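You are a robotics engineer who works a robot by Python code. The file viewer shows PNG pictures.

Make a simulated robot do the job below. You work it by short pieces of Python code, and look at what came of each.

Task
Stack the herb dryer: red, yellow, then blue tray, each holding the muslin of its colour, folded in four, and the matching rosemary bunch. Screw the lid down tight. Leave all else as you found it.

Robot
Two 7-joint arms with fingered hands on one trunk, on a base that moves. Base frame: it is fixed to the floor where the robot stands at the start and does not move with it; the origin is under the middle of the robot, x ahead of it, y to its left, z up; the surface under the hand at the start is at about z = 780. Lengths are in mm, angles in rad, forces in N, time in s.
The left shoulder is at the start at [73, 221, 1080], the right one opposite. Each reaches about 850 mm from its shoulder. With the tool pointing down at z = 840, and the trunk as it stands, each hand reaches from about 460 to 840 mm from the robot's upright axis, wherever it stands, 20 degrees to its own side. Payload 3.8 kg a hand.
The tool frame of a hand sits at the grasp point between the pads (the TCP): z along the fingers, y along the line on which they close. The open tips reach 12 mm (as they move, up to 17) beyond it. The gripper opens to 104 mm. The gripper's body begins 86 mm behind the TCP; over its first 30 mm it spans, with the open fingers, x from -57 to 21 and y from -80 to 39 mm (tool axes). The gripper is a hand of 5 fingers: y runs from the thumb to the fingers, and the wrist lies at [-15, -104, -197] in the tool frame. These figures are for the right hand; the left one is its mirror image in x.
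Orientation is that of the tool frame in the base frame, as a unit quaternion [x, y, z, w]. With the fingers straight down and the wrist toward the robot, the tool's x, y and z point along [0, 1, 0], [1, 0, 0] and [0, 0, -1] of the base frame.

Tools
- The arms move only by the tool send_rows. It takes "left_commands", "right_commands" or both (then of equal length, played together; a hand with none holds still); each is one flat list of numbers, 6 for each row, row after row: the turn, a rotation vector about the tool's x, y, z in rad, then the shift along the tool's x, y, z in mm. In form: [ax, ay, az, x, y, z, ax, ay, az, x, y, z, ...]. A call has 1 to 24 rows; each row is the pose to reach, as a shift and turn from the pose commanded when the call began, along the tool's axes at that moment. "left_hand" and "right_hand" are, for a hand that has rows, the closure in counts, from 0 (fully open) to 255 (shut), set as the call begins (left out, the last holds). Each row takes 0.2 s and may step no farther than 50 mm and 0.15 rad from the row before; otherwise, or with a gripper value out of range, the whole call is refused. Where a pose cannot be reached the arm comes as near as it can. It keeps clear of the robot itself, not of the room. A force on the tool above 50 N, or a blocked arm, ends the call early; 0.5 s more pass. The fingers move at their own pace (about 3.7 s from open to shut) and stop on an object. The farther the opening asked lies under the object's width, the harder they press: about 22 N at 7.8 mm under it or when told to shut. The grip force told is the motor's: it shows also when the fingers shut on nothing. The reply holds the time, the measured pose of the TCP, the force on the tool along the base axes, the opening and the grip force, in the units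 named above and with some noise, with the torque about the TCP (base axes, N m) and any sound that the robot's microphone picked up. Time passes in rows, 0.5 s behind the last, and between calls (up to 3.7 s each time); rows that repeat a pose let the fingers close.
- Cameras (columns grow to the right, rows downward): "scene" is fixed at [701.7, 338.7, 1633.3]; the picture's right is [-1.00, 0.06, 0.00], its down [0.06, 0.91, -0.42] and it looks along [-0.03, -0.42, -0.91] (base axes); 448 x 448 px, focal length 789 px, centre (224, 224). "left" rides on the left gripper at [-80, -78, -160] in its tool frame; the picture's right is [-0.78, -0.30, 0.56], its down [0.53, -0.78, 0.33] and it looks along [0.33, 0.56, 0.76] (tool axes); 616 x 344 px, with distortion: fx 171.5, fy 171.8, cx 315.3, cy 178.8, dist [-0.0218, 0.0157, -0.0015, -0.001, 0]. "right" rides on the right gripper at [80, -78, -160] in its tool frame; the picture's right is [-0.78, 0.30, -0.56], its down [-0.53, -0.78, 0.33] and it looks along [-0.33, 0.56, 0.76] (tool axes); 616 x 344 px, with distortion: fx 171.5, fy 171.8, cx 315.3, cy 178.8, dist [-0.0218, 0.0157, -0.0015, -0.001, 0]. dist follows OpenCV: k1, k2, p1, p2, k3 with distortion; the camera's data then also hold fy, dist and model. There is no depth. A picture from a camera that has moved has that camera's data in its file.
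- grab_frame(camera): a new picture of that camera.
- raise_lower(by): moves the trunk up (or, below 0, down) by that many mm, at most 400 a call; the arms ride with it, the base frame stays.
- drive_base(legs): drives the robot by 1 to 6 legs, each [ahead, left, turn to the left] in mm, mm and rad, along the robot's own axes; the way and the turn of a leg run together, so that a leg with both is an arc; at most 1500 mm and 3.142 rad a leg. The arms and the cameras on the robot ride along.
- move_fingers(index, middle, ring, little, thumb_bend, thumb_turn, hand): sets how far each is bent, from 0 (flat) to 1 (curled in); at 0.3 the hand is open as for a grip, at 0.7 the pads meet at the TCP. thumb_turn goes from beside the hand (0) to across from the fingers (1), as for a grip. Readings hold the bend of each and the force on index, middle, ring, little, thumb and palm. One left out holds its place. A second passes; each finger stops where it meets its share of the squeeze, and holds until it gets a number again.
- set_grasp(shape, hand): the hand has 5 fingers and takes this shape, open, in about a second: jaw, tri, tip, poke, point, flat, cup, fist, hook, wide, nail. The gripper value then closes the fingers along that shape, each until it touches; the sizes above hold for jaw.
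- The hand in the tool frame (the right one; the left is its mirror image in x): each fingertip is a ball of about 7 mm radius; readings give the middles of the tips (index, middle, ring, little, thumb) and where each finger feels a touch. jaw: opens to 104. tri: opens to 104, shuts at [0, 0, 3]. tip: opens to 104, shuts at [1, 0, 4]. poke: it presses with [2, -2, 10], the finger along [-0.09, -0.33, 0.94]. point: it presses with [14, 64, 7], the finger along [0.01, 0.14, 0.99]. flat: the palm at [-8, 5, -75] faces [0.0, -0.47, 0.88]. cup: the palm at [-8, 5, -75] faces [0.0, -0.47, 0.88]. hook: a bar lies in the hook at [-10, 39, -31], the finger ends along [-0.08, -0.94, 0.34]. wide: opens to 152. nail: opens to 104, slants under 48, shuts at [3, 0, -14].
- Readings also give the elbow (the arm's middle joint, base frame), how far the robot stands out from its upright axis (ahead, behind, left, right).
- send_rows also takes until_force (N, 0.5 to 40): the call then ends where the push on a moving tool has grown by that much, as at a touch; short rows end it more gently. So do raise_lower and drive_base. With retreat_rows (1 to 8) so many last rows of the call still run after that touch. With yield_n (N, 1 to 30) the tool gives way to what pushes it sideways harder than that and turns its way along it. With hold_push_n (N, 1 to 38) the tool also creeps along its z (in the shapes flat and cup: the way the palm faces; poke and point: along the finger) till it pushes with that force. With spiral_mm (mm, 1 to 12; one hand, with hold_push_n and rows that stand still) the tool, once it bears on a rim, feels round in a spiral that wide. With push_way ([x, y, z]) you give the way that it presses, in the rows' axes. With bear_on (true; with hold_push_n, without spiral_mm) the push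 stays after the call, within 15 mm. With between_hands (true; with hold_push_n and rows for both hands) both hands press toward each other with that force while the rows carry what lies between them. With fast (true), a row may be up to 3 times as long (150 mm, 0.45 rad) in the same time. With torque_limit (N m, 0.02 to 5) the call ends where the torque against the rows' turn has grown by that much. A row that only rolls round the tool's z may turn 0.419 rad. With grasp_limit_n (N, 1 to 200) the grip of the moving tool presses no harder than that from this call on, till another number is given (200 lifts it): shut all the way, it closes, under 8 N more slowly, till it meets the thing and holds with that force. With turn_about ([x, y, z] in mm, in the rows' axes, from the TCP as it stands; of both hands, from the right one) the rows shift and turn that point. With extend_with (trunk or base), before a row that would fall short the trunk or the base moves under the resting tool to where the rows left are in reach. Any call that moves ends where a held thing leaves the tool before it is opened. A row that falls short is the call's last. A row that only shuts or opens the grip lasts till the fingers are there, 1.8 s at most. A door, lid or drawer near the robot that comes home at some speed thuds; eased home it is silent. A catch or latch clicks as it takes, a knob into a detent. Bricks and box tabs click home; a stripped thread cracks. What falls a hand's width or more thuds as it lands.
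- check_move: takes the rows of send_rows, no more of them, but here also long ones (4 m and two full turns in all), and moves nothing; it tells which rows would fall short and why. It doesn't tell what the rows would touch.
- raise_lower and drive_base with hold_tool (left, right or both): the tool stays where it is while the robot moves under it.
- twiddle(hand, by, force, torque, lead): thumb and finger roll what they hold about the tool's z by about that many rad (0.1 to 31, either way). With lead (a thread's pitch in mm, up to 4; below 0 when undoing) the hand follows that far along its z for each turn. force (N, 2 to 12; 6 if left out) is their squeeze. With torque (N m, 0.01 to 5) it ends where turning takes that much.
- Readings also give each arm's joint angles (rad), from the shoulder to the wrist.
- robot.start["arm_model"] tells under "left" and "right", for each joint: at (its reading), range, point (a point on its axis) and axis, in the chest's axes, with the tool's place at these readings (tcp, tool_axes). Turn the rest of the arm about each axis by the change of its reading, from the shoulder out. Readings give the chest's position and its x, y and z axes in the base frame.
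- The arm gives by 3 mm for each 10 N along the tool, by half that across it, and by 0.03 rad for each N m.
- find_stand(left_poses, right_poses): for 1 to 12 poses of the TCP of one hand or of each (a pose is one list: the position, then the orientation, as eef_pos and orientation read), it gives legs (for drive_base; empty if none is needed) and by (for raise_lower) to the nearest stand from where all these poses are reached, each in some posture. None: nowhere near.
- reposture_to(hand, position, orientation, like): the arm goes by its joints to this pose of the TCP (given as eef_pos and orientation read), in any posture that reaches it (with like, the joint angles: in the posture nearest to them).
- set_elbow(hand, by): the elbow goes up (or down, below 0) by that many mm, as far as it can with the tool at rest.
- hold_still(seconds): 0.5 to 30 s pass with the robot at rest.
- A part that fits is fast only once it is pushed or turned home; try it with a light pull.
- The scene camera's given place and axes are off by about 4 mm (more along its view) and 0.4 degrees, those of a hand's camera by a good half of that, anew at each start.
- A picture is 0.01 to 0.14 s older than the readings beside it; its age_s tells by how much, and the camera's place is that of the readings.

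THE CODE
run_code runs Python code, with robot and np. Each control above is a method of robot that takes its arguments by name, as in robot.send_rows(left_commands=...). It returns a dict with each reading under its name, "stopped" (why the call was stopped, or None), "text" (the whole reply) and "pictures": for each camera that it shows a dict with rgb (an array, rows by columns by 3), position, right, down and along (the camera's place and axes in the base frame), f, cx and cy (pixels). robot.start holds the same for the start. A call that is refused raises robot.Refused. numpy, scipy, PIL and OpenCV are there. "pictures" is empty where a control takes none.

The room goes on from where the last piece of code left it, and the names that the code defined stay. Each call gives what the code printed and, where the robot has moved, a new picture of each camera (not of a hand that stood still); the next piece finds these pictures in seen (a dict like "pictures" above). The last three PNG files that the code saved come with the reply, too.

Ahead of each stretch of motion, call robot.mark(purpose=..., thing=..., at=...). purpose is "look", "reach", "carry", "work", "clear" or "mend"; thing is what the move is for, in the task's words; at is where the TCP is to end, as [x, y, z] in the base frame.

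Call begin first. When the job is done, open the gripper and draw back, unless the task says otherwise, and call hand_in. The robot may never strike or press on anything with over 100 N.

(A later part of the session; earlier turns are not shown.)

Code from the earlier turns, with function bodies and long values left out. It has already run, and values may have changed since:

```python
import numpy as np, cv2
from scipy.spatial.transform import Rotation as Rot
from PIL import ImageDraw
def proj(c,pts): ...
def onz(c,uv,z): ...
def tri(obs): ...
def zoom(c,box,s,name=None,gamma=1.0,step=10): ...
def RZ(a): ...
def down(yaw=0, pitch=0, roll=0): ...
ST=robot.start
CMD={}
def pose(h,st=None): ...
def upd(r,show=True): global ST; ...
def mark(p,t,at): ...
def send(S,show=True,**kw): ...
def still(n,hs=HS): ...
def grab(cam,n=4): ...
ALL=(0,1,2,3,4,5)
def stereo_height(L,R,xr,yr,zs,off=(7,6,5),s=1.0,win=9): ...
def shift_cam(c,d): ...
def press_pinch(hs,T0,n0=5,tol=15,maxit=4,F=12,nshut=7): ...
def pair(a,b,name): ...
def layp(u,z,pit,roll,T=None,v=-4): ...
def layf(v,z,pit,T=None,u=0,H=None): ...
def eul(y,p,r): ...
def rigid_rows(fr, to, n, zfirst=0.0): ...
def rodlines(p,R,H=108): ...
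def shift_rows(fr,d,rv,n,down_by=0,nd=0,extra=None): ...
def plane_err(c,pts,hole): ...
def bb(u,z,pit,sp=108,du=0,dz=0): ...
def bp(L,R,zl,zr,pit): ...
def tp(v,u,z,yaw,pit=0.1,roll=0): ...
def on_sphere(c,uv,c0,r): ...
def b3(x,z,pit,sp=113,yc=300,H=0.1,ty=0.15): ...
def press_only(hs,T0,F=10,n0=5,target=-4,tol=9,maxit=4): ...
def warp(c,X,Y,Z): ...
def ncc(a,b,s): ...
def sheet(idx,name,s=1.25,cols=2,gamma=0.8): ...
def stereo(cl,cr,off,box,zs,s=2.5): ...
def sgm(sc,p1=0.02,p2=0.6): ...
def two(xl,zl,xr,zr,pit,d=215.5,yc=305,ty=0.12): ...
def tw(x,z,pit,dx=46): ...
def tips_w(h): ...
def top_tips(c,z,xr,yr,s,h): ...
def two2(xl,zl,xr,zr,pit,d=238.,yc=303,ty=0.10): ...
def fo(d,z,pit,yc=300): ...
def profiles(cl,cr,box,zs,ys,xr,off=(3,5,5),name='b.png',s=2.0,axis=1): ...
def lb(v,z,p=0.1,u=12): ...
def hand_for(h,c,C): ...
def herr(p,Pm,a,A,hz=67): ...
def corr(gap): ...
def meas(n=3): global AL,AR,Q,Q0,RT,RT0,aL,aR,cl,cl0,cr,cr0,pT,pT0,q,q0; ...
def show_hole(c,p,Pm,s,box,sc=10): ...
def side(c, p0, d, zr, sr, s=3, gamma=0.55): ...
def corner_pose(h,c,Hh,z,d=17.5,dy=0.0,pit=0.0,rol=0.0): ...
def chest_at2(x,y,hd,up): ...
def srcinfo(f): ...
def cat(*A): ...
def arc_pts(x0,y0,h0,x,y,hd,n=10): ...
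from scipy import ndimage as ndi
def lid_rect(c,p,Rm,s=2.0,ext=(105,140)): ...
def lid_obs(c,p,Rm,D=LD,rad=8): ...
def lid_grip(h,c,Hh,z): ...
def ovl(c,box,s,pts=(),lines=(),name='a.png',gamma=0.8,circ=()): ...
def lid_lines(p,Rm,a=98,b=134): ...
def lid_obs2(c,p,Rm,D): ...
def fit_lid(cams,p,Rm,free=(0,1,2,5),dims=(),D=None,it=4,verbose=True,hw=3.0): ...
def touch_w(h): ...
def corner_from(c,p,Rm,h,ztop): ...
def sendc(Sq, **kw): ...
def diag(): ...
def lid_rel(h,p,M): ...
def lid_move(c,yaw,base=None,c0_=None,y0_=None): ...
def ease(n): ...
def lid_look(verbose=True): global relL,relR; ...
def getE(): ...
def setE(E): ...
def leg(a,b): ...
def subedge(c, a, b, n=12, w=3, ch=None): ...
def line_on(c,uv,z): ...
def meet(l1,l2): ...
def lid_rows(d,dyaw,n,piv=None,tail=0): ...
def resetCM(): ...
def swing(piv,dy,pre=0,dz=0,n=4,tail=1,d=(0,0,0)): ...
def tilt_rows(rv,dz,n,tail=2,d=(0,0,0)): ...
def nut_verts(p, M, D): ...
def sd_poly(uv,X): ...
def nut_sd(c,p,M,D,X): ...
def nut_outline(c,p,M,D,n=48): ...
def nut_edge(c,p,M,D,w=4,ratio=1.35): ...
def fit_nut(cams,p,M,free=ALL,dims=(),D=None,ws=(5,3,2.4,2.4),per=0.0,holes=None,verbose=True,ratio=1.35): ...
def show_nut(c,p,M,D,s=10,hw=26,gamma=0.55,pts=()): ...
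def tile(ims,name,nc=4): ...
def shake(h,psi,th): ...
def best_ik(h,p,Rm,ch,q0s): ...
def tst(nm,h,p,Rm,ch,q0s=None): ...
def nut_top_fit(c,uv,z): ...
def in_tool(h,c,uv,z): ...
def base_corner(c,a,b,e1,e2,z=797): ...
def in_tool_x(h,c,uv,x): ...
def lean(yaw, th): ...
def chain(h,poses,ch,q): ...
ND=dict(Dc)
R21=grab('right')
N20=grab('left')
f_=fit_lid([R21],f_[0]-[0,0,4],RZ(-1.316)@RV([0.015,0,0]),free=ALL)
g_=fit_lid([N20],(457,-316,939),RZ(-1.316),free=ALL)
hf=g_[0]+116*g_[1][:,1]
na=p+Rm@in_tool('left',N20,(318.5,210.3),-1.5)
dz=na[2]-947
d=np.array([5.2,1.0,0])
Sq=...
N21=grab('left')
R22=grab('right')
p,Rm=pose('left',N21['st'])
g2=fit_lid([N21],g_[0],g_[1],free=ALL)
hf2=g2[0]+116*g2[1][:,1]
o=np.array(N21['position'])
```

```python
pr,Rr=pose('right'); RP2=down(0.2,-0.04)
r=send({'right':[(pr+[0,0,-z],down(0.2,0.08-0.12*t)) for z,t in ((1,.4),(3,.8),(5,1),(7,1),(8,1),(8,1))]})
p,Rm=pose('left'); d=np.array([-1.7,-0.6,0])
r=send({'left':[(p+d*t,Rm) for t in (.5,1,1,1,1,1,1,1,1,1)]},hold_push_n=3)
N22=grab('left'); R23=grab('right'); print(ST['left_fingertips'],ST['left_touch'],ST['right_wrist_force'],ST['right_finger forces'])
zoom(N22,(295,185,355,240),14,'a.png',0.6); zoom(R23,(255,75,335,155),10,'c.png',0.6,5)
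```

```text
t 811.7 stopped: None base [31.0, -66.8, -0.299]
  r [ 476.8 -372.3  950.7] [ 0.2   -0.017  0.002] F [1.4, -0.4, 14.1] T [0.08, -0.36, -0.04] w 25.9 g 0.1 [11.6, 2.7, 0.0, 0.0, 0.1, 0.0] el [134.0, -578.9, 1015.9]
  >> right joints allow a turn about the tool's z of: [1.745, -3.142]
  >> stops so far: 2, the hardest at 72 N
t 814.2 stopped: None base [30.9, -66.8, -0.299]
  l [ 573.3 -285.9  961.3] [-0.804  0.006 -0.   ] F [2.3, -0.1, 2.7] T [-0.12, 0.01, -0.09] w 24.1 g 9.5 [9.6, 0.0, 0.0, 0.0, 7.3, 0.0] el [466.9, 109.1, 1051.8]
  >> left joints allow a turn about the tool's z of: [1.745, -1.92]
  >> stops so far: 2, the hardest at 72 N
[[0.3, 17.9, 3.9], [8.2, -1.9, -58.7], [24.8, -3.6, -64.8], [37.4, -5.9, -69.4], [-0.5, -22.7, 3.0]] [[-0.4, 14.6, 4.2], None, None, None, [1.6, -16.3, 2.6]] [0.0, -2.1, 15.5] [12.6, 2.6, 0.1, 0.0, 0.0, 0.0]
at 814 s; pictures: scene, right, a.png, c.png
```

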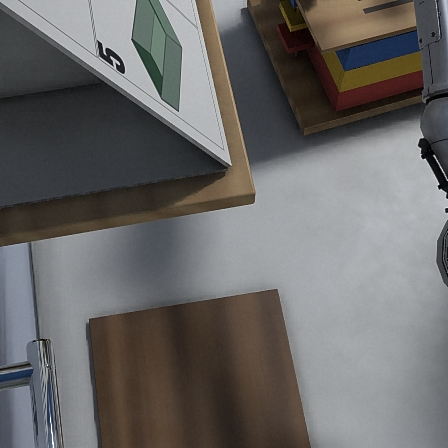

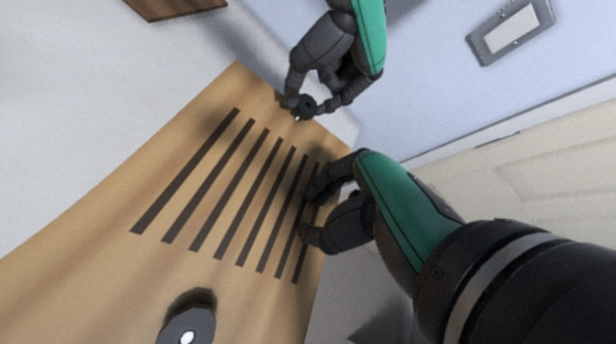

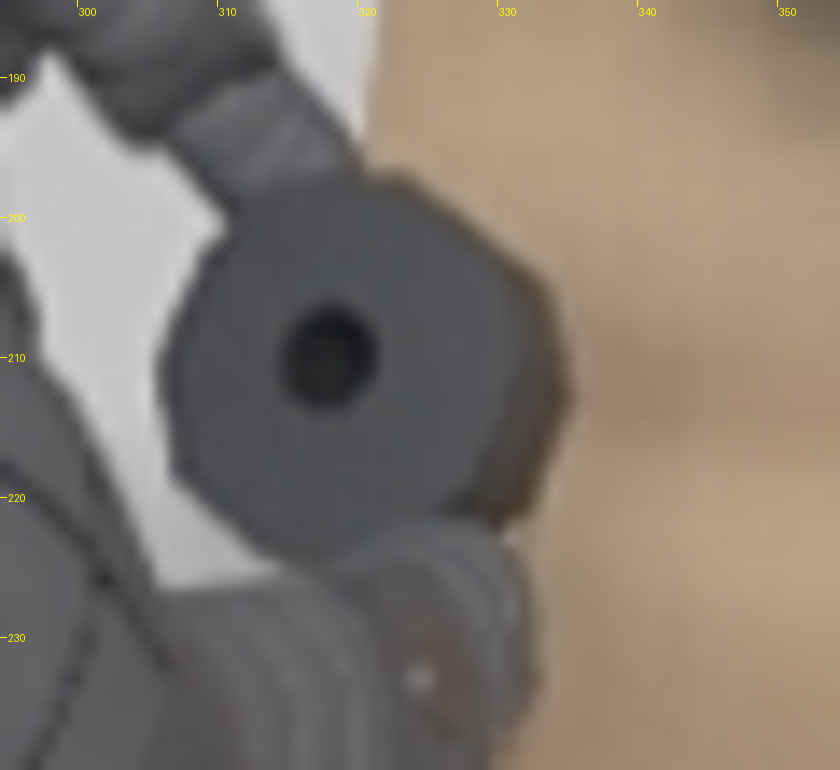

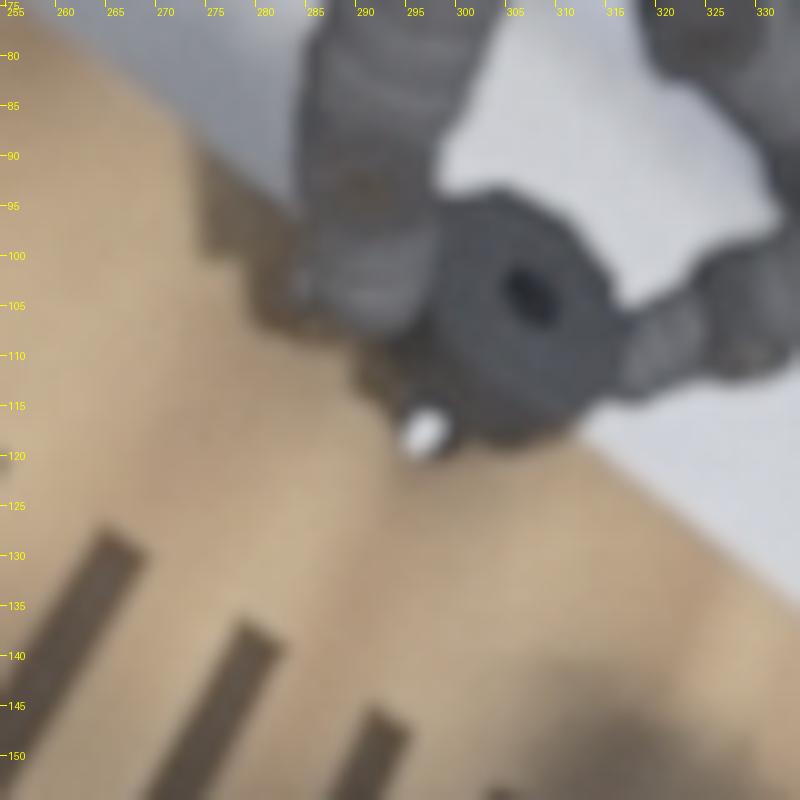

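```python
def tie(Lc,Rc):
    a=fit_lid([Lc],g_[0],g_[1],free=ALL,verbose=False); b=fit_lid([Rc],f_[0],f_[1],free=ALL,verbose=False)
    M=a[1]@b[1].T; c=dict(Rc); c['position']=a[0]+M@(np.array(Rc['position'])-b[0])
    for k in ('right','down','along'): c[k]=M@np.array(Rc[k])
    return c,a
def dark_c(c,uv,rad=4.2):
    g=np.asarray(c['rgb'],float).mean(2); uv=np.array(uv,float)
    for _ in range(4):
        a,b=np.meshgrid(np.arange(-rad-1,rad+1.01,.25),np.arange(-rad-1,rad+1.01,.25)); rr=np.hypot(a,b)
        pr=ndi.map_coordinates(g,[uv[1]+b,uv[0]+a],order=3); bg=np.median(pr[(rr>rad)&(rr<rad+1)]); d=np.clip((bg-pr)/(bg-pr[rr<rad].min()),0,.6); d[rr>rad]=0; d=np.clip(d-.15,0,None)
        uv=uv+np.array([(d*a).sum(),(d*b).sum()])/d.sum()
    return uv
TI={}
for nm,Lc,Rc,ul,ur in (('hover',N20,R21,(318.5,210.3),(314.5,95.5)),('touch',N21,R22,(317.7,210.7),(303.2,108.2)),('now',N22,R23,(317.9,210),(307.6,104))):
    c,a=tie(Lc,Rc); TI[nm]=(Lc,c,a); ul=dark_c(Lc,ul,4.8); ur=dark_c(Rc,ur,4.2)
    q,e_=tri([(Lc,ul),(c,ur)]); hf=a[0]+116*a[1][:,1]
    print(nm,ul.round(2),ur.round(2),'nut top',q.round(1),e_,'lid hole',hf.round(1),'rel',(q-hf).round(1),'lid',Rot.from_matrix(a[1]).as_euler('ZYX').round(3))
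Lc,c,a=TI['hover']; hf=a[0]+116*a[1][:,1]
print('base L',(onz(Lc,(337.0,217.6),hf[2])-hf).round(1),'hole L',(onz(Lc,(337.2,216.7),hf[2])-hf).round(1),'base R',(onz(c,(293.9,122.6),hf[2])-hf).round(1))
for z in (9,11,13): print('tip R',(onz(c,(297.2,116.6),hf[2]+z)-hf).round(1))
def ov_stud(c,hf,off,h,box,s):
    im=zoom(c,box,s,None,0.6,5); d=ImageDraw.Draw(im); th=np.linspace(0,6.3,30)
    for o,z,rad,col in (((0,0),0,5,(255,0,0)),(off,0,3.4,(0,255,0)),(off,h,3.4,(0,255,255))):
        uv=proj(c,hf+np.c_[o[0]+rad*np.cos(th),o[1]+rad*np.sin(th),np.full(30,z)]); d.line([((u-box[0]+.5)*s,(v-box[1]+.5)*s) for u,v in uv],fill=col)
    return im
tile([ov_stud(Lc,hf,(0,0),11,(322,203,350,231),24),ov_stud(c,hf,(0,0),11,(281,106,309,134),24)],'a.png')
```

```text
hover [318.64 210.5 ] [314.81  95.41] nut top [ 560.1 -286.9  999.4] [0.4 0.4] lid hole [ 568.9 -286.8  943.9] rel [-8.8 -0.1 55.5] lid [-1.313 -0.016  0.013]
touch [317.78 210.79] [303.01 108.57] nut top [ 568.3 -285.5  972.2] [0. 0.] lid hole [ 568.8 -286.9  945.6] rel [-0.5  1.4 26.6] lid [-1.313 -0.002  0.024]
now [317.97 210.08] [307.66 104.14] nut top [ 565.6 -287.2  972.5] [0. 0.] lid hole [ 568.8 -286.9  942.5] rel [-3.2 -0.3 30. ] lid [-1.313 -0.004  0.011]
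base L [-1.2  0.   0. ] hole L [-1.1 -1.2  0. ] base R [-3.  0.  0.]
tip R [0.2 2.  9. ]
tip R [-2.4  1.7 11. ]
tip R [-5.   1.4 13. ]
at 814 s; pictures: a.png
```

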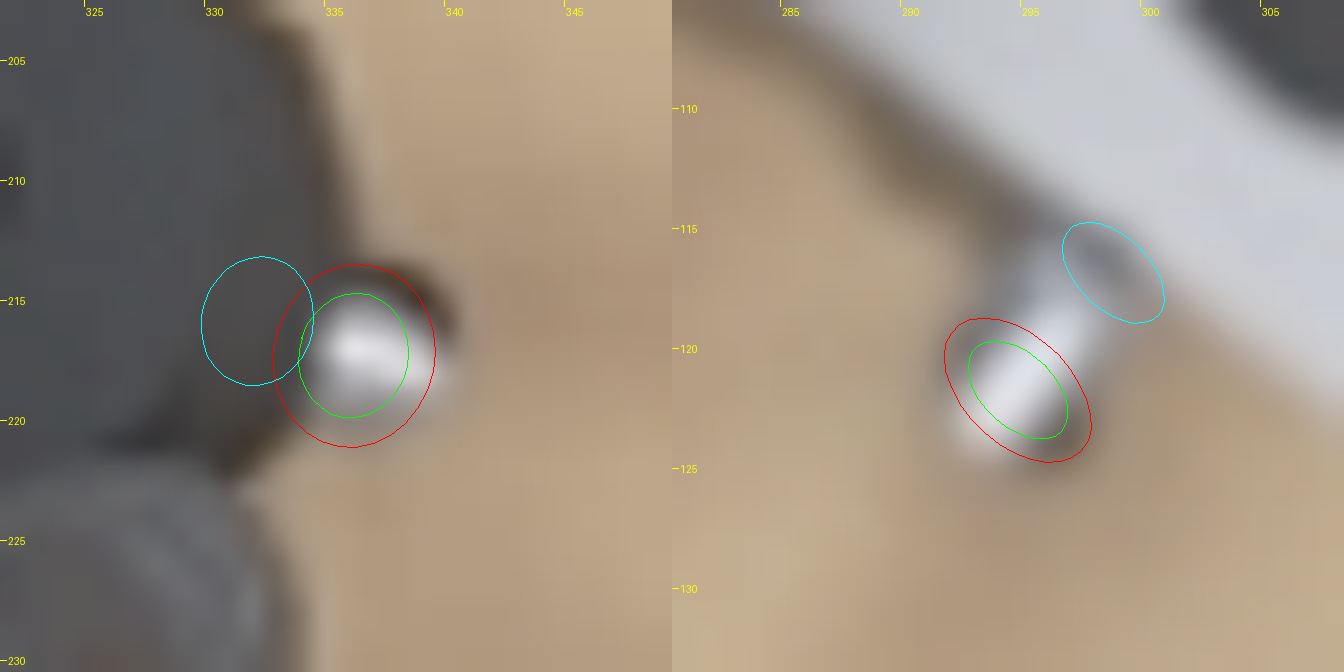

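```python
def nut_state(Lc,Rc,ul,ur,M0=None,show='a.png'):
    c,a=tie(Lc,Rc); ul=dark_c(Lc,ul,4.8); ur=dark_c(Rc,ur,4.2); q,e_=tri([(Lc,ul),(c,ur)]); hf=a[0]+116*a[1][:,1]
    D=dict(ND); k=0.96
    for kk in ('R','t','rh','lh'): D[kk]=ND[kk]*k
    best=None
    for sp in np.arange(0,.63,.21):
        M=RZ(sp) if M0 is None else M0@RZ(sp)
        pp,MM,_,oo=fit_nut([Lc,c],q-M[:,2]*D['t']/2,M,D=D,ws=(3,2.4,2),holes={0:(ul,1),1:(ur,1)},verbose=False,ratio=1.5)
        res=np.concatenate([nut_sd(x,pp,MM,D,nut_edge(x,pp,MM,D,2,1.5)) for x in (Lc,c)]); sc=np.mean(np.minimum(abs(res),.6))
        if best is None or sc<best[0]: best=(sc,pp,MM)
    sc,pp,MM=best; bot=pp-MM[:,2]*(D['t']/2+D['lh'])
    print('top',(q-hf).round(1),'z',q[2].round(1),'axis',MM[:,2].round(3),'bottom rel hole',(bot-hf).round(1),'z',bot[2].round(1),'score %.2f'%sc)
    if show: tile([show_nut(x,pp,MM,D,14,22) for x in (Lc,c)],show)
    return pp,MM,bot,hf
nut_state(N20,R21,(318.5,210.3),(314.5,95.5),show='b.png'); nut_state(N21,R22,(317.7,210.7),(303.2,108.2),show=None); ns=nut_state(N22,R23,(317.9,210),(307.6,104))
```

```text
top [-8.8 -0.1 55.5] z 999.4 axis [0.025 0.013 1.   ] bottom rel hole [-8.4 -0.3 37.4] z 981.3 score 0.21
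top [-0.5  1.4 26.6] z 972.2 axis [ 0.015 -0.005  1.   ] bottom rel hole [-0.9  1.4  9.4] z 955.1 score 0.16
top [-3.2 -0.3 30. ] z 972.5 axis [-0.084 -0.073  0.994] bottom rel hole [-1.6  1.  12.6] z 955.1 score 0.17
at 814 s; pictures: b.png, a.png
```

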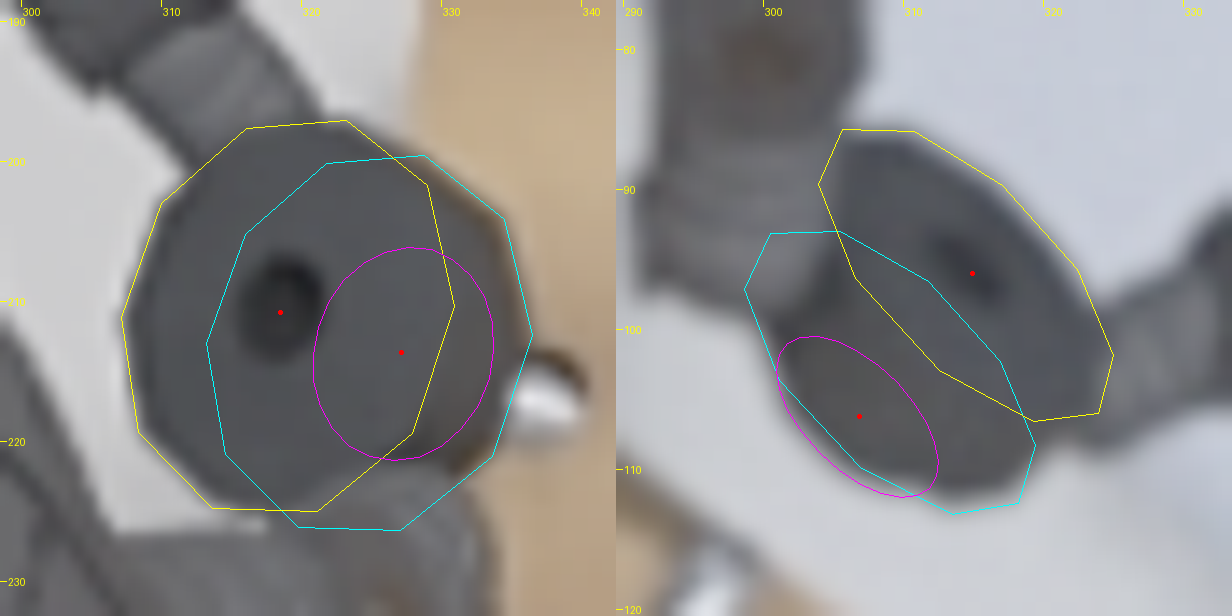

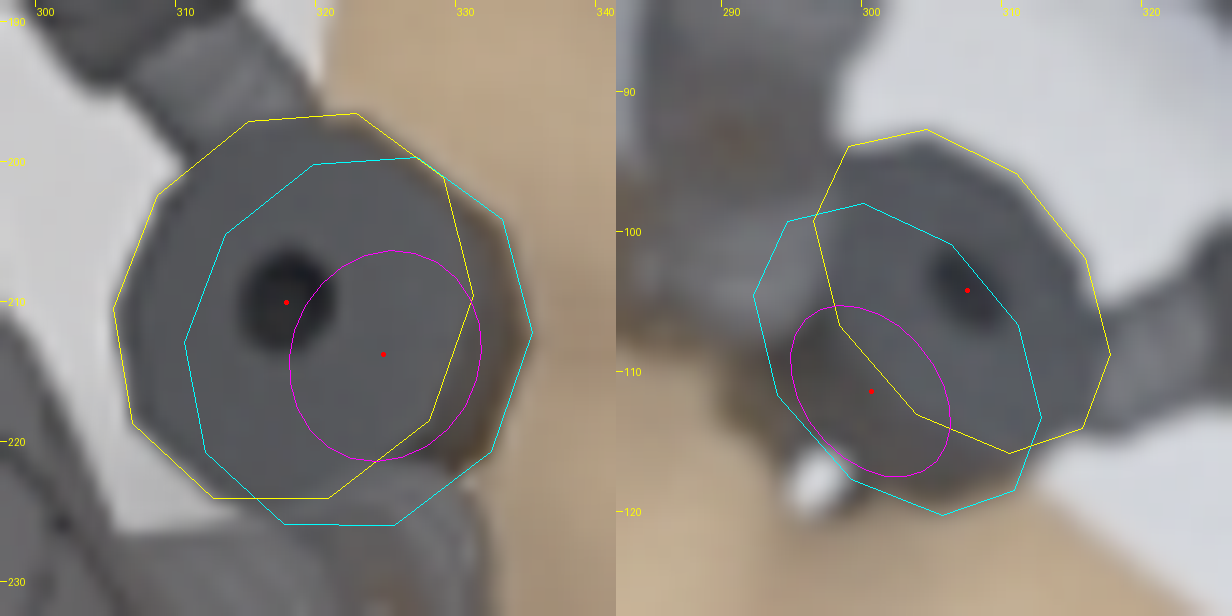

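```python
p,Rm=pose('left'); d=Rm[:,0]*1.4+Rm[:,1]*0.9; print(d)
r=send({'left':[(p+d*t,Rm) for t in (.5,1,1,1,1,1,1,1)]},hold_push_n=5,grasp_limit_n=12)
N23=grab('left'); R24=grab('right'); print(ST['left_fingertips'],ST['left_touch'],ST['right_wrist_force'],ST['right_finger forces'])
zoom(N23,(295,185,355,240),14,'a.png',0.6); zoom(R24,(255,75,335,155),10,'c.png',0.6,5)
```

```text
[1.63257797 0.32351626 0.00513703]
t 816.1 stopped: None base [30.9, -66.8, -0.299]
  l [ 574.9 -285.3  955.3] [-0.804  0.006 -0.002] F [2.1, 1.0, 1.3] T [-0.09, 0.1, -0.11] w 23.8 g 11.5 [11.7, 0.1, 0.1, 0.0, 10.6, 0.0] el [467.1, 110.1, 1049.0]
  >> left joints allow a turn about the tool's z of: [1.745, -1.92]
  >> stops so far: 2, the hardest at 72 N
[[0.0, 16.9, 3.4], [8.2, -1.9, -58.7], [24.8, -3.6, -64.8], [37.4, -5.9, -69.4], [-0.5, -22.7, 3.0]] [[-0.4, 12.2, 4.3], None, None, None, [1.0, -18.1, 2.6]] [-1.3, -2.1, 15.0] [14.8, 0.2, 0.1, 0.0, 0.0, 0.0]
at 816 s; pictures: scene, left, a.png, c.png
```

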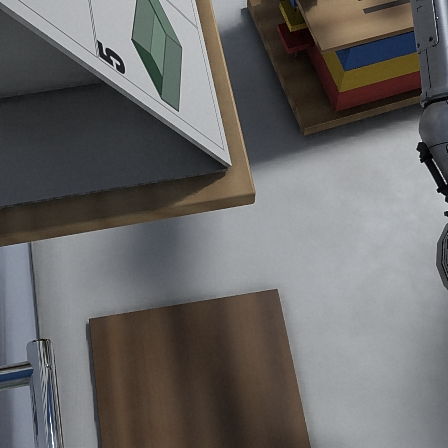

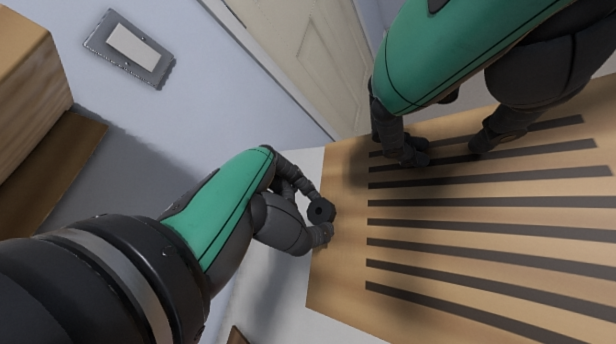

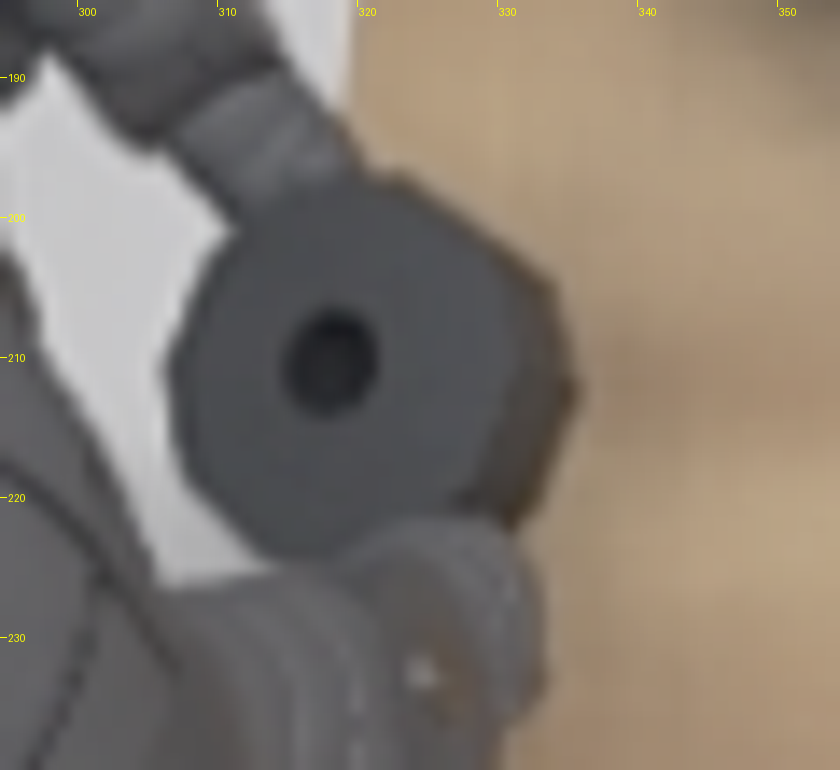

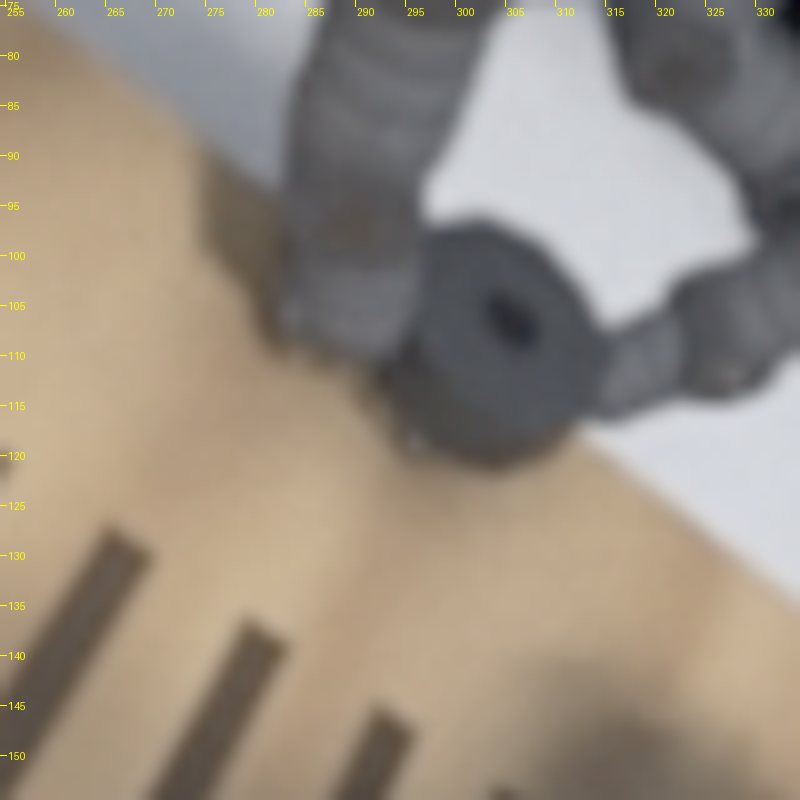

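```python
p,Rm=pose('left'); d=np.array([0.6,0,0])
r=send({'left':[(p+d,Rm)]*8},hold_push_n=5)
N24=grab('left'); R25=grab('right'); print(ST['left_fingertips'],ST['left_touch'],ST['right_wrist_force'])
zoom(N24,(295,185,355,240),14,'a.png',0.6); ns=nut_state(N24,R25,(318,210.5),(304.3,109),show='b.png')
```

```text
t 818.1 stopped: None base [30.9, -66.8, -0.299]
  l [ 575.6 -285.4  950.4] [-0.805  0.006 -0.002] F [3.3, 0.4, 4.6] T [-0.03, 0.12, -0.08] w 23.9 g 12.0 [12.5, 0.0, 0.1, 0.0, 10.2, 0.0] el [466.9, 111.2, 1045.9]
  >> left joints allow a turn about the tool's z of: [1.745, -1.92]
  >> stops so far: 2, the hardest at 72 N
[[0.2, 18.5, 4.3], [8.2, -1.9, -58.7], [24.8, -3.6, -64.8], [37.4, -5.9, -69.4], [0.0, -21.9, 3.1]] [[-0.6, 13.8, 3.6], None, None, None, [1.2, -17.4, 2.8]] [-1.4, -1.6, 13.3]
top [ 0.4  0.7 20.1] z 961.6 axis [-0.013 -0.003  1.   ] bottom rel hole [-0.1  0.6  3. ] z 944.5 score 0.19
at 818 s; pictures: scene, left, a.png, b.png
```

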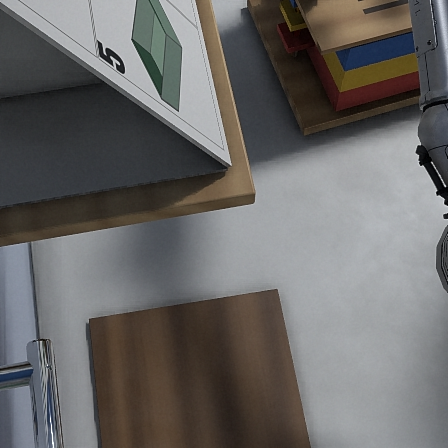

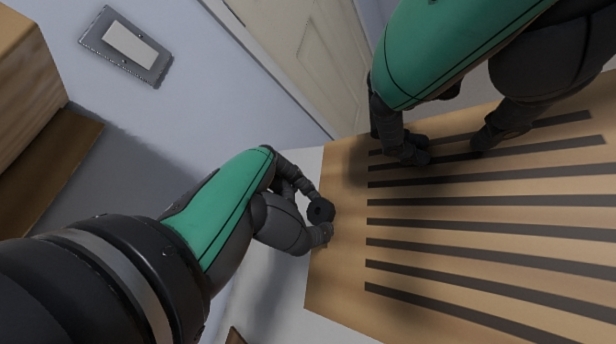

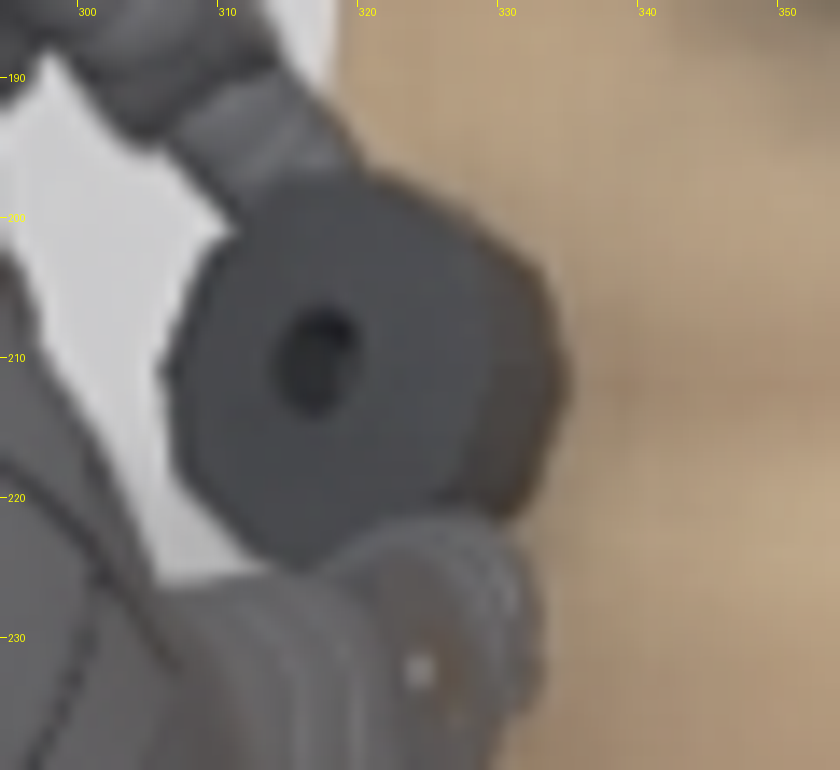

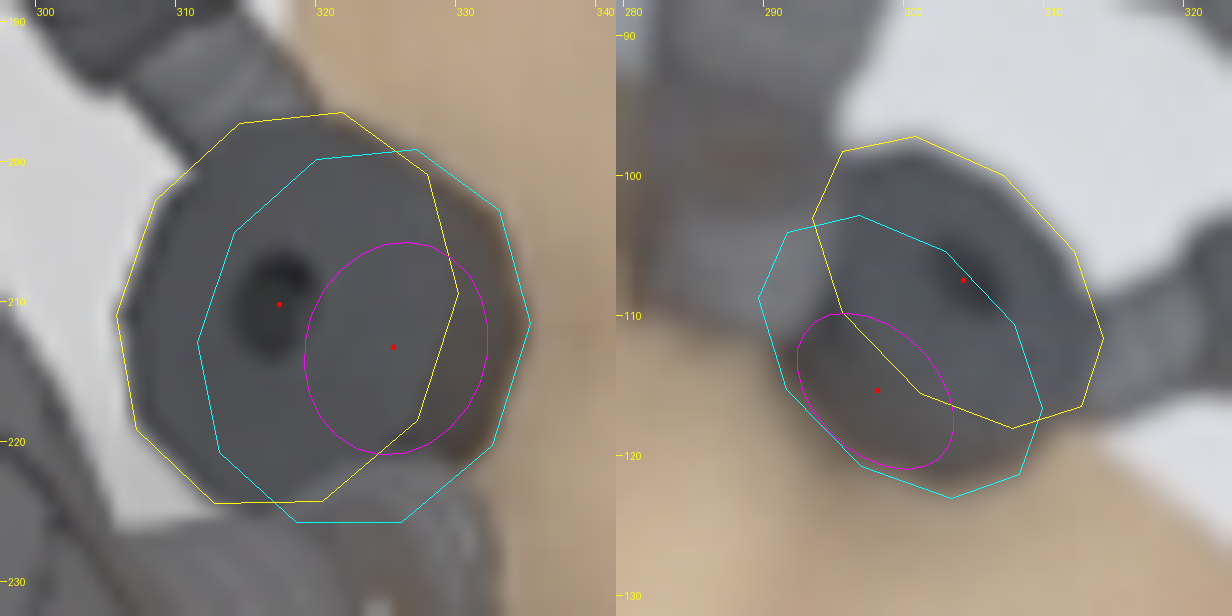

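```python
mark('work','second lid nut',[576.5,-285.6,945])
p,Rm=pose('left')
r=send({'left':[(p+[1.1,-0.3,0],Rm)]})
r=robot.twiddle(hand='left',by=14,force=10,lead=1.75); upd(r); CMD.clear()
N25=grab('left'); R26=grab('right'); SC10=grab('scene')
zoom(N25,(295,185,355,240),14,'a.png',0.6); zoom(SC10,(235,0,448,150),5,'b.png',0.7)
a_=fit_lid([N25],g_[0],g_[1],free=ALL); b_=fit_lid([R26],f_[0],f_[1],free=ALL); zoom(R26,(270,85,335,145),12,'c.png',0.6,5)
```

```text
t 818.5 stopped: None base [30.9, -66.8, -0.299]
  l [ 575.8 -285.7  950.3] [-0.802  0.006 -0.002] F [1.5, 2.6, 5.4] T [0.0, 0.15, -0.08] w 24.1 g 12.0 [11.8, 0.1, 0.1, 0.1, 11.9, 0.0] el [467.1, 110.0, 1046.0]
  >> left joints allow a turn about the tool's z of: [1.745, -1.92]
  >> stops so far: 2, the hardest at 72 N
t 862.2 stopped: None base [30.9, -66.8, -0.299]
  l [ 576.7 -285.4  944.2] [-0.805  0.004 -0.001] F [0.5, 0.8, 0.4] T [-0.07, 0.07, -0.09] w 35.3 g 0.0 [0.0, 0.0, 0.0, 0.0, 0.0, 0.0] el [465.8, 111.1, 1043.1]
  r [ 476.1 -372.8  950. ] [ 0.2   -0.023 -0.001] F [-0.4, -1.0, 12.6] T [0.11, -0.28, -0.04] w 24.1 g 0.1 [12.5, 0.3, 0.1, 0.0, 0.0, 0.1] el [135.1, -578.9, 1016.0]
  >> stops so far: 2, the hardest at 72 N
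  >> fingers rolled: 13.945
  >> strokes: 22
lid [ 456.8 -316.5  939.9] [-1.3128 -0.0035 -0.0007] n 43 holes 0 mad 0.06 {'sp': 18.75, 'sl': 70.55, 'v0': 3.05, 'holes': 0.0} 
lid [ 459.1 -315.9  941.2] [-1.3132 -0.0052  0.0156] n 61 holes 0 mad 0.05 {'sp': 18.75, 'sl': 70.55, 'v0': 3.05, 'holes': 0.0}
at 862 s; pictures: scene, left, a.png, b.png, c.png
```

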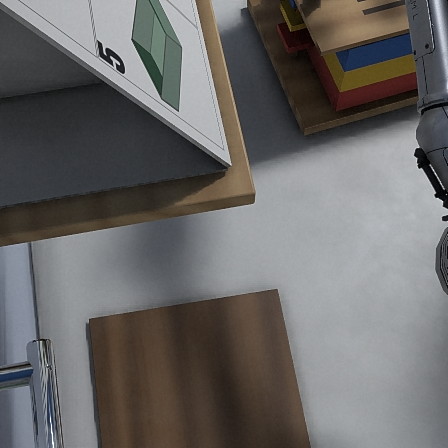

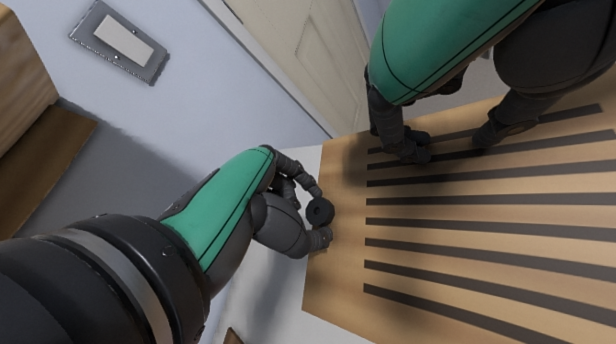

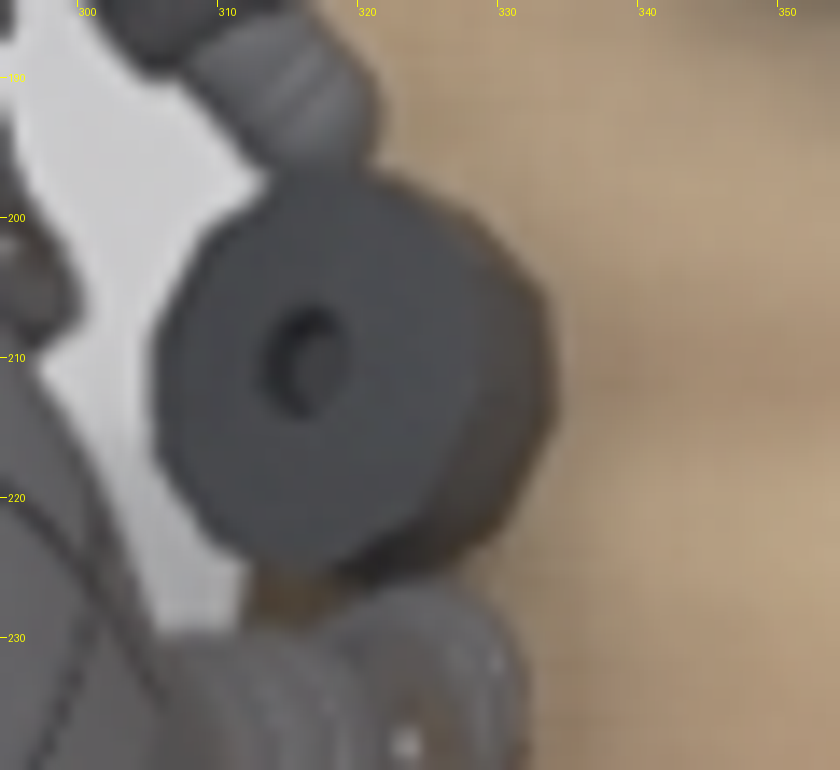

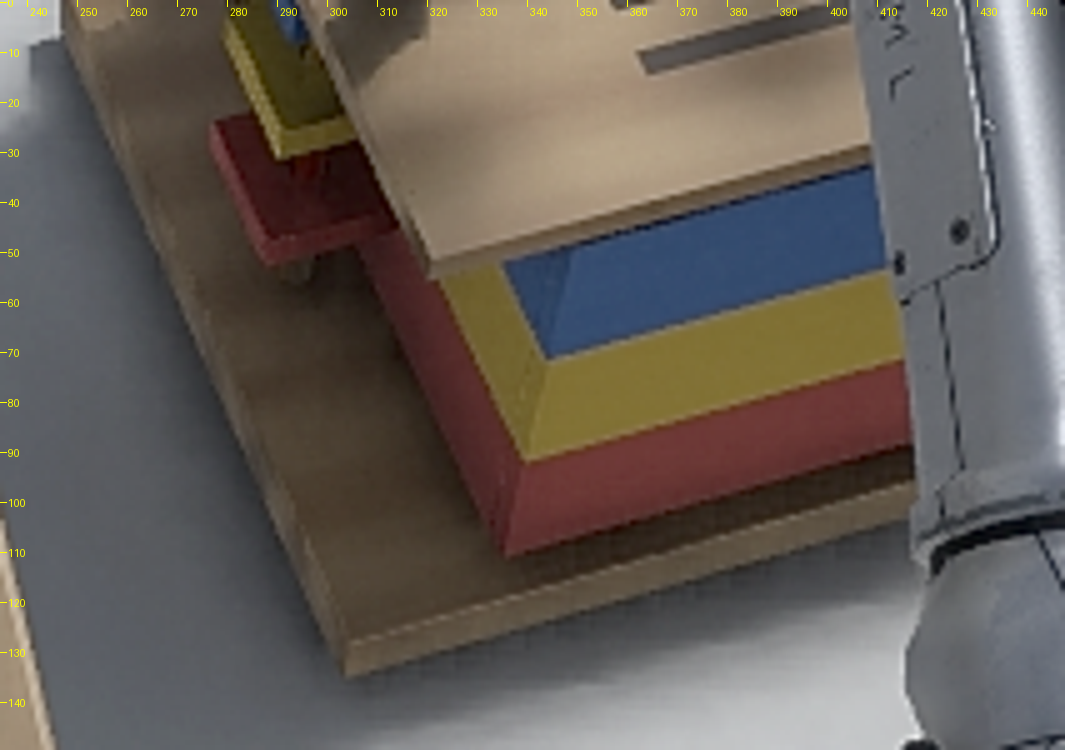

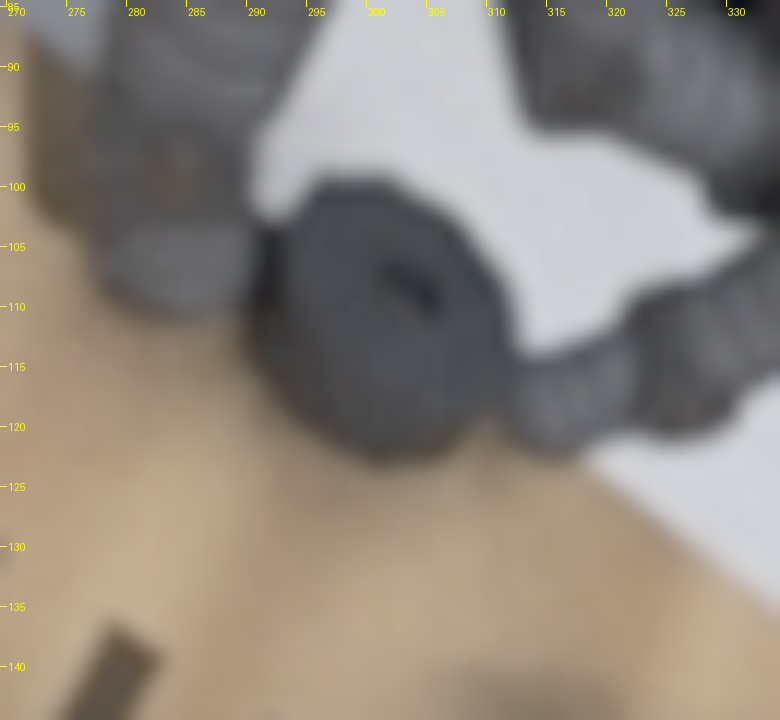

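```python
r=robot.twiddle(hand='left',by=6.5,force=10,lead=0.8); upd(r); CMD.clear()
N26=grab('left'); R27=grab('right'); SC11=grab('scene')
zoom(N26,(295,185,355,240),14,'a.png',0.6); zoom(SC11,(235,0,448,150),5,'b.png',0.7)
a_=fit_lid([N26],g_[0],g_[1],free=ALL); b_=fit_lid([R27],f_[0],f_[1],free=ALL); zoom(R27,(270,85,335,145),12,'c.png',0.6,5)
```

```text
t 895.3 stopped: it turns too hard, or the strokes slip, at about 0.24 N m base [30.9, -66.8, -0.299]
  l [ 577.6 -286.4  944. ] [-0.805  0.004 -0.001] F [0.4, 0.9, 0.7] T [-0.04, 0.09, -0.08] w 34.0 g 0.1 [0.1, 0.0, 0.1, 0.1, 0.3, 0.0] el [465.9, 110.0, 1043.0]
  r [ 476.3 -372.5  948.9] [ 0.2   -0.024  0.001] F [0.2, -0.5, 9.5] T [0.18, -0.28, 0.0] w 26.2 g 0.1 [9.6, 0.3, 0.0, 0.0, 0.1, 0.0] el [135.1, -578.9, 1016.0]
  >> stops so far: 2, the hardest at 72 N
  >> fingers rolled: 6.458
  >> strokes: 15
  >> stopped: it turns too hard, or the strokes slip, at about 0.24 N m
lid [ 457.4 -316.4  939.2] [-1.3142 -0.0017 -0.0085] n 43 holes 0 mad 0.05 {'sp': 18.75, 'sl': 70.55, 'v0': 3.05, 'holes': 0.0} 
lid [ 459.4 -315.8  940.5] [-1.3139 -0.0044  0.0083] n 61 holes 0 mad 0.04 {'sp': 18.75, 'sl': 70.55, 'v0': 3.05, 'holes': 0.0}
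at 895 s; pictures: scene, a.png, b.png, c.png
```

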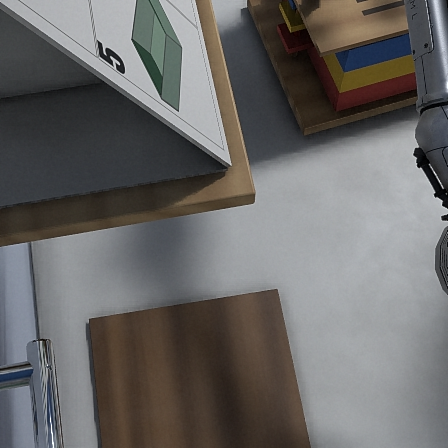

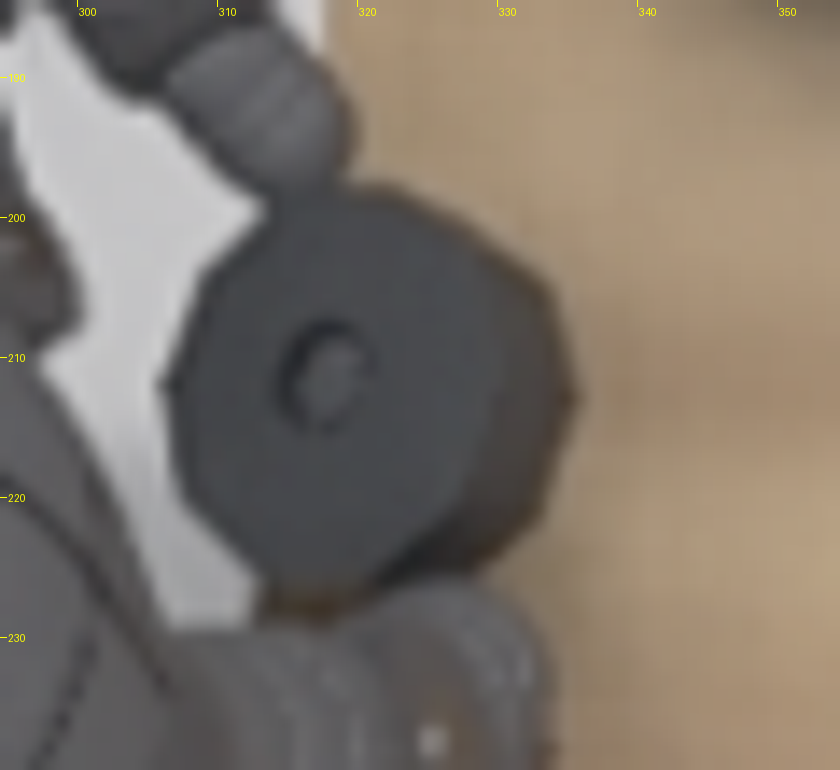

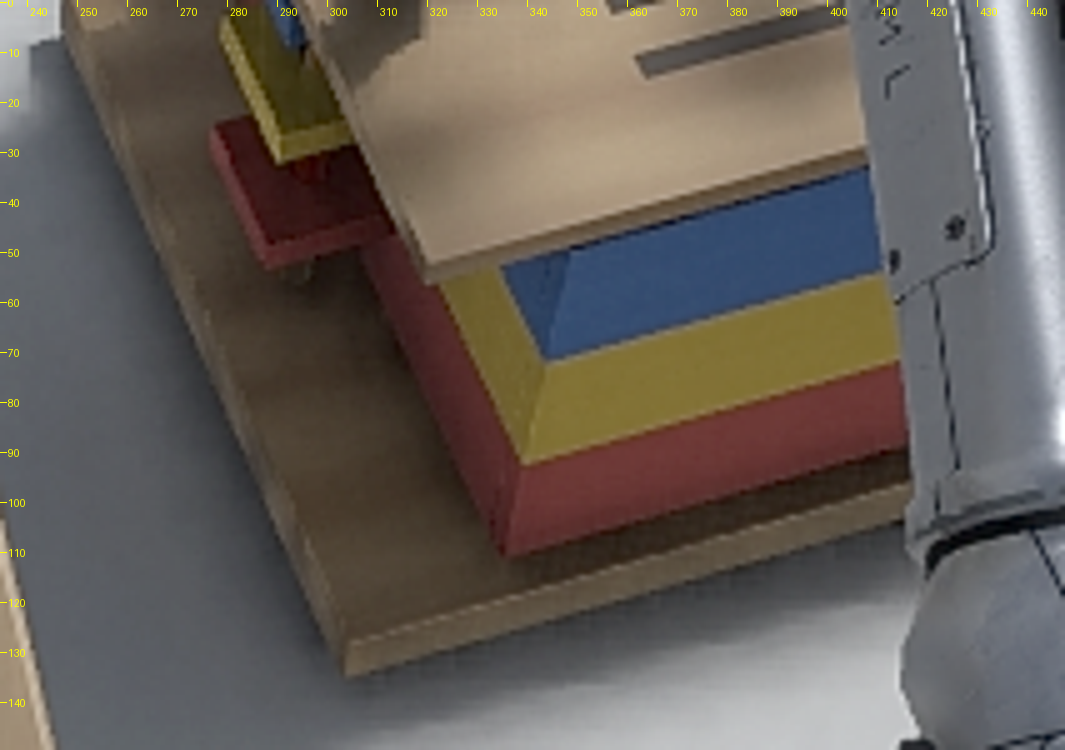

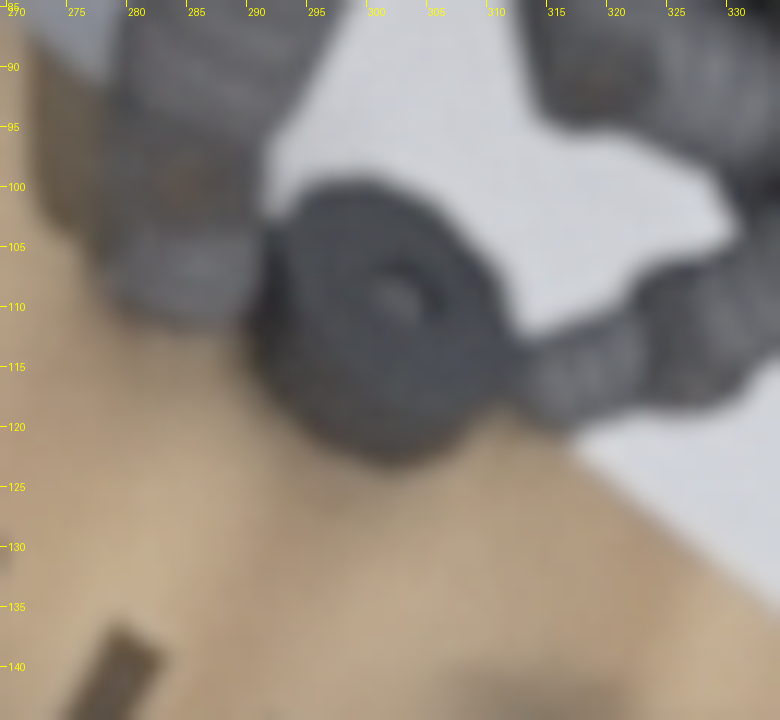

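```python
def spin_of(c,uv,ztop):
    # spin of the ten-sided nut from its outline
    q=onz(c,dark_c(c,uv,4.8) if False else uv,ztop); D=dict(ND); best=None
    for kk in ('R','t','rh','lh'): D[kk]=ND[kk]*0.975
    for sp in np.arange(0,.63,.157):
        pp,MM,_,_=fit_nut([c],q-[0,0,D['t']/2],RZ(sp),free=(0,1,2,5),D=D,ws=(3,2.4,2),verbose=False,ratio=1.5)
        res=nut_sd(c,pp,MM,D,nut_edge(c,pp,MM,D,2,1.5)); sc=np.mean(np.minimum(abs(res),.5))
        if best is None or sc<best[0]: best=(sc,pp,MM)
    a=np.arctan2(best[2][1,0],best[2][0,0])%(np.pi/5); print('spin %.3f'%a,'score %.3f'%best[0],best[1].round(1)); return a,best[1],best[2],D
s0=spin_of(N26,(317.6,211.4),946.5)
r=send(still(4,('left',)),left_hand=255,grasp_limit_n=200); print(ST['left_fingertips'],ST['left_touch'])
t=np.array([x for x in ST['left_touch'] if x is not None]); ok=len(t)==2 and abs(t[:,2]-3.7).max()<2.5 and np.hypot(*ST['left_wrist_force'][:2])<6
print(ok)
if ok:
    rows=[]
    for a in np.arange(0.05,0.61,0.05): rows+=[0,0,float(a),0,0,0]
    r=robot.send_rows(left_commands=rows,torque_limit=0.45,turn_about=[0,-2,0]); upd(r); CMD.clear(); print(ST['left_fingertips'],ST['left_touch'])
    N27=grab('left'); s1=spin_of(N27,(317.6,211.4),946.5)
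    tile([show_nut(N26,*s0[1:],14,22),show_nut(N27,*s1[1:],14,22)],'a.png')
```

```text
spin 0.339 score 0.115 [ 569.9 -286.1  949.1]
t 897.1 stopped: None base [30.9, -66.8, -0.299]
  l [ 577.9 -285.   943.6] [-0.8    0.004  0.   ] F [0.6, 3.7, 0.7] T [-0.04, 0.07, 0.06] w 24.0 g 22.0 [19.4, 0.1, 0.0, 0.0, 20.8, 0.0] el [466.2, 110.9, 1043.1]
  >> left joints allow a turn about the tool's z of: [1.745, -1.92]
  >> stops so far: 2, the hardest at 72 N
[[-1.8, 15.5, 3.5], [8.0, -3.3, -56.7], [25.2, -7.3, -63.6], [36.1, -7.0, -69.3], [-1.0, -23.5, 2.7]] [[-3.0, 12.2, 3.6], None, None, None, [0.3, -18.9, 2.5]]
True
t 900.1 stopped: None base [30.8, -66.8, -0.3]
  l [ 578.7 -285.9  943.9] [-1.387  0.004  0.002] F [3.9, 3.3, 1.0] T [-0.06, 0.05, 0.19] w 22.6 g 22.0 [19.8, 0.0, 0.0, 0.1, 21.4, 0.0] el [464.9, 109.9, 1028.2]
  r [ 476.2 -372.6  949. ] [ 0.2   -0.027 -0.002] F [-0.6, -1.5, 11.2] T [0.14, -0.22, 0.0] w 25.9 g 0.0 [10.1, 0.9, 0.0, 0.1, 0.1, 0.0] el [134.0, -579.1, 1015.9]
  >> left joints allow a turn about the tool's z of: [1.047, -2.618]
  >> stops so far: 2, the hardest at 72 N
[[-1.3, 16.0, 4.3], [7.8, -1.9, -58.7], [24.7, -4.4, -65.3], [36.5, -5.0, -70.7], [-0.4, -22.0, 3.2]] [[-1.5, 11.3, 3.3], None, None, None, [-1.0, -17.7, 3.4]]
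spin 0.315 score 0.148 [ 569.8 -284.4  950.1]
at 900 s; pictures: scene, left, a.png
```

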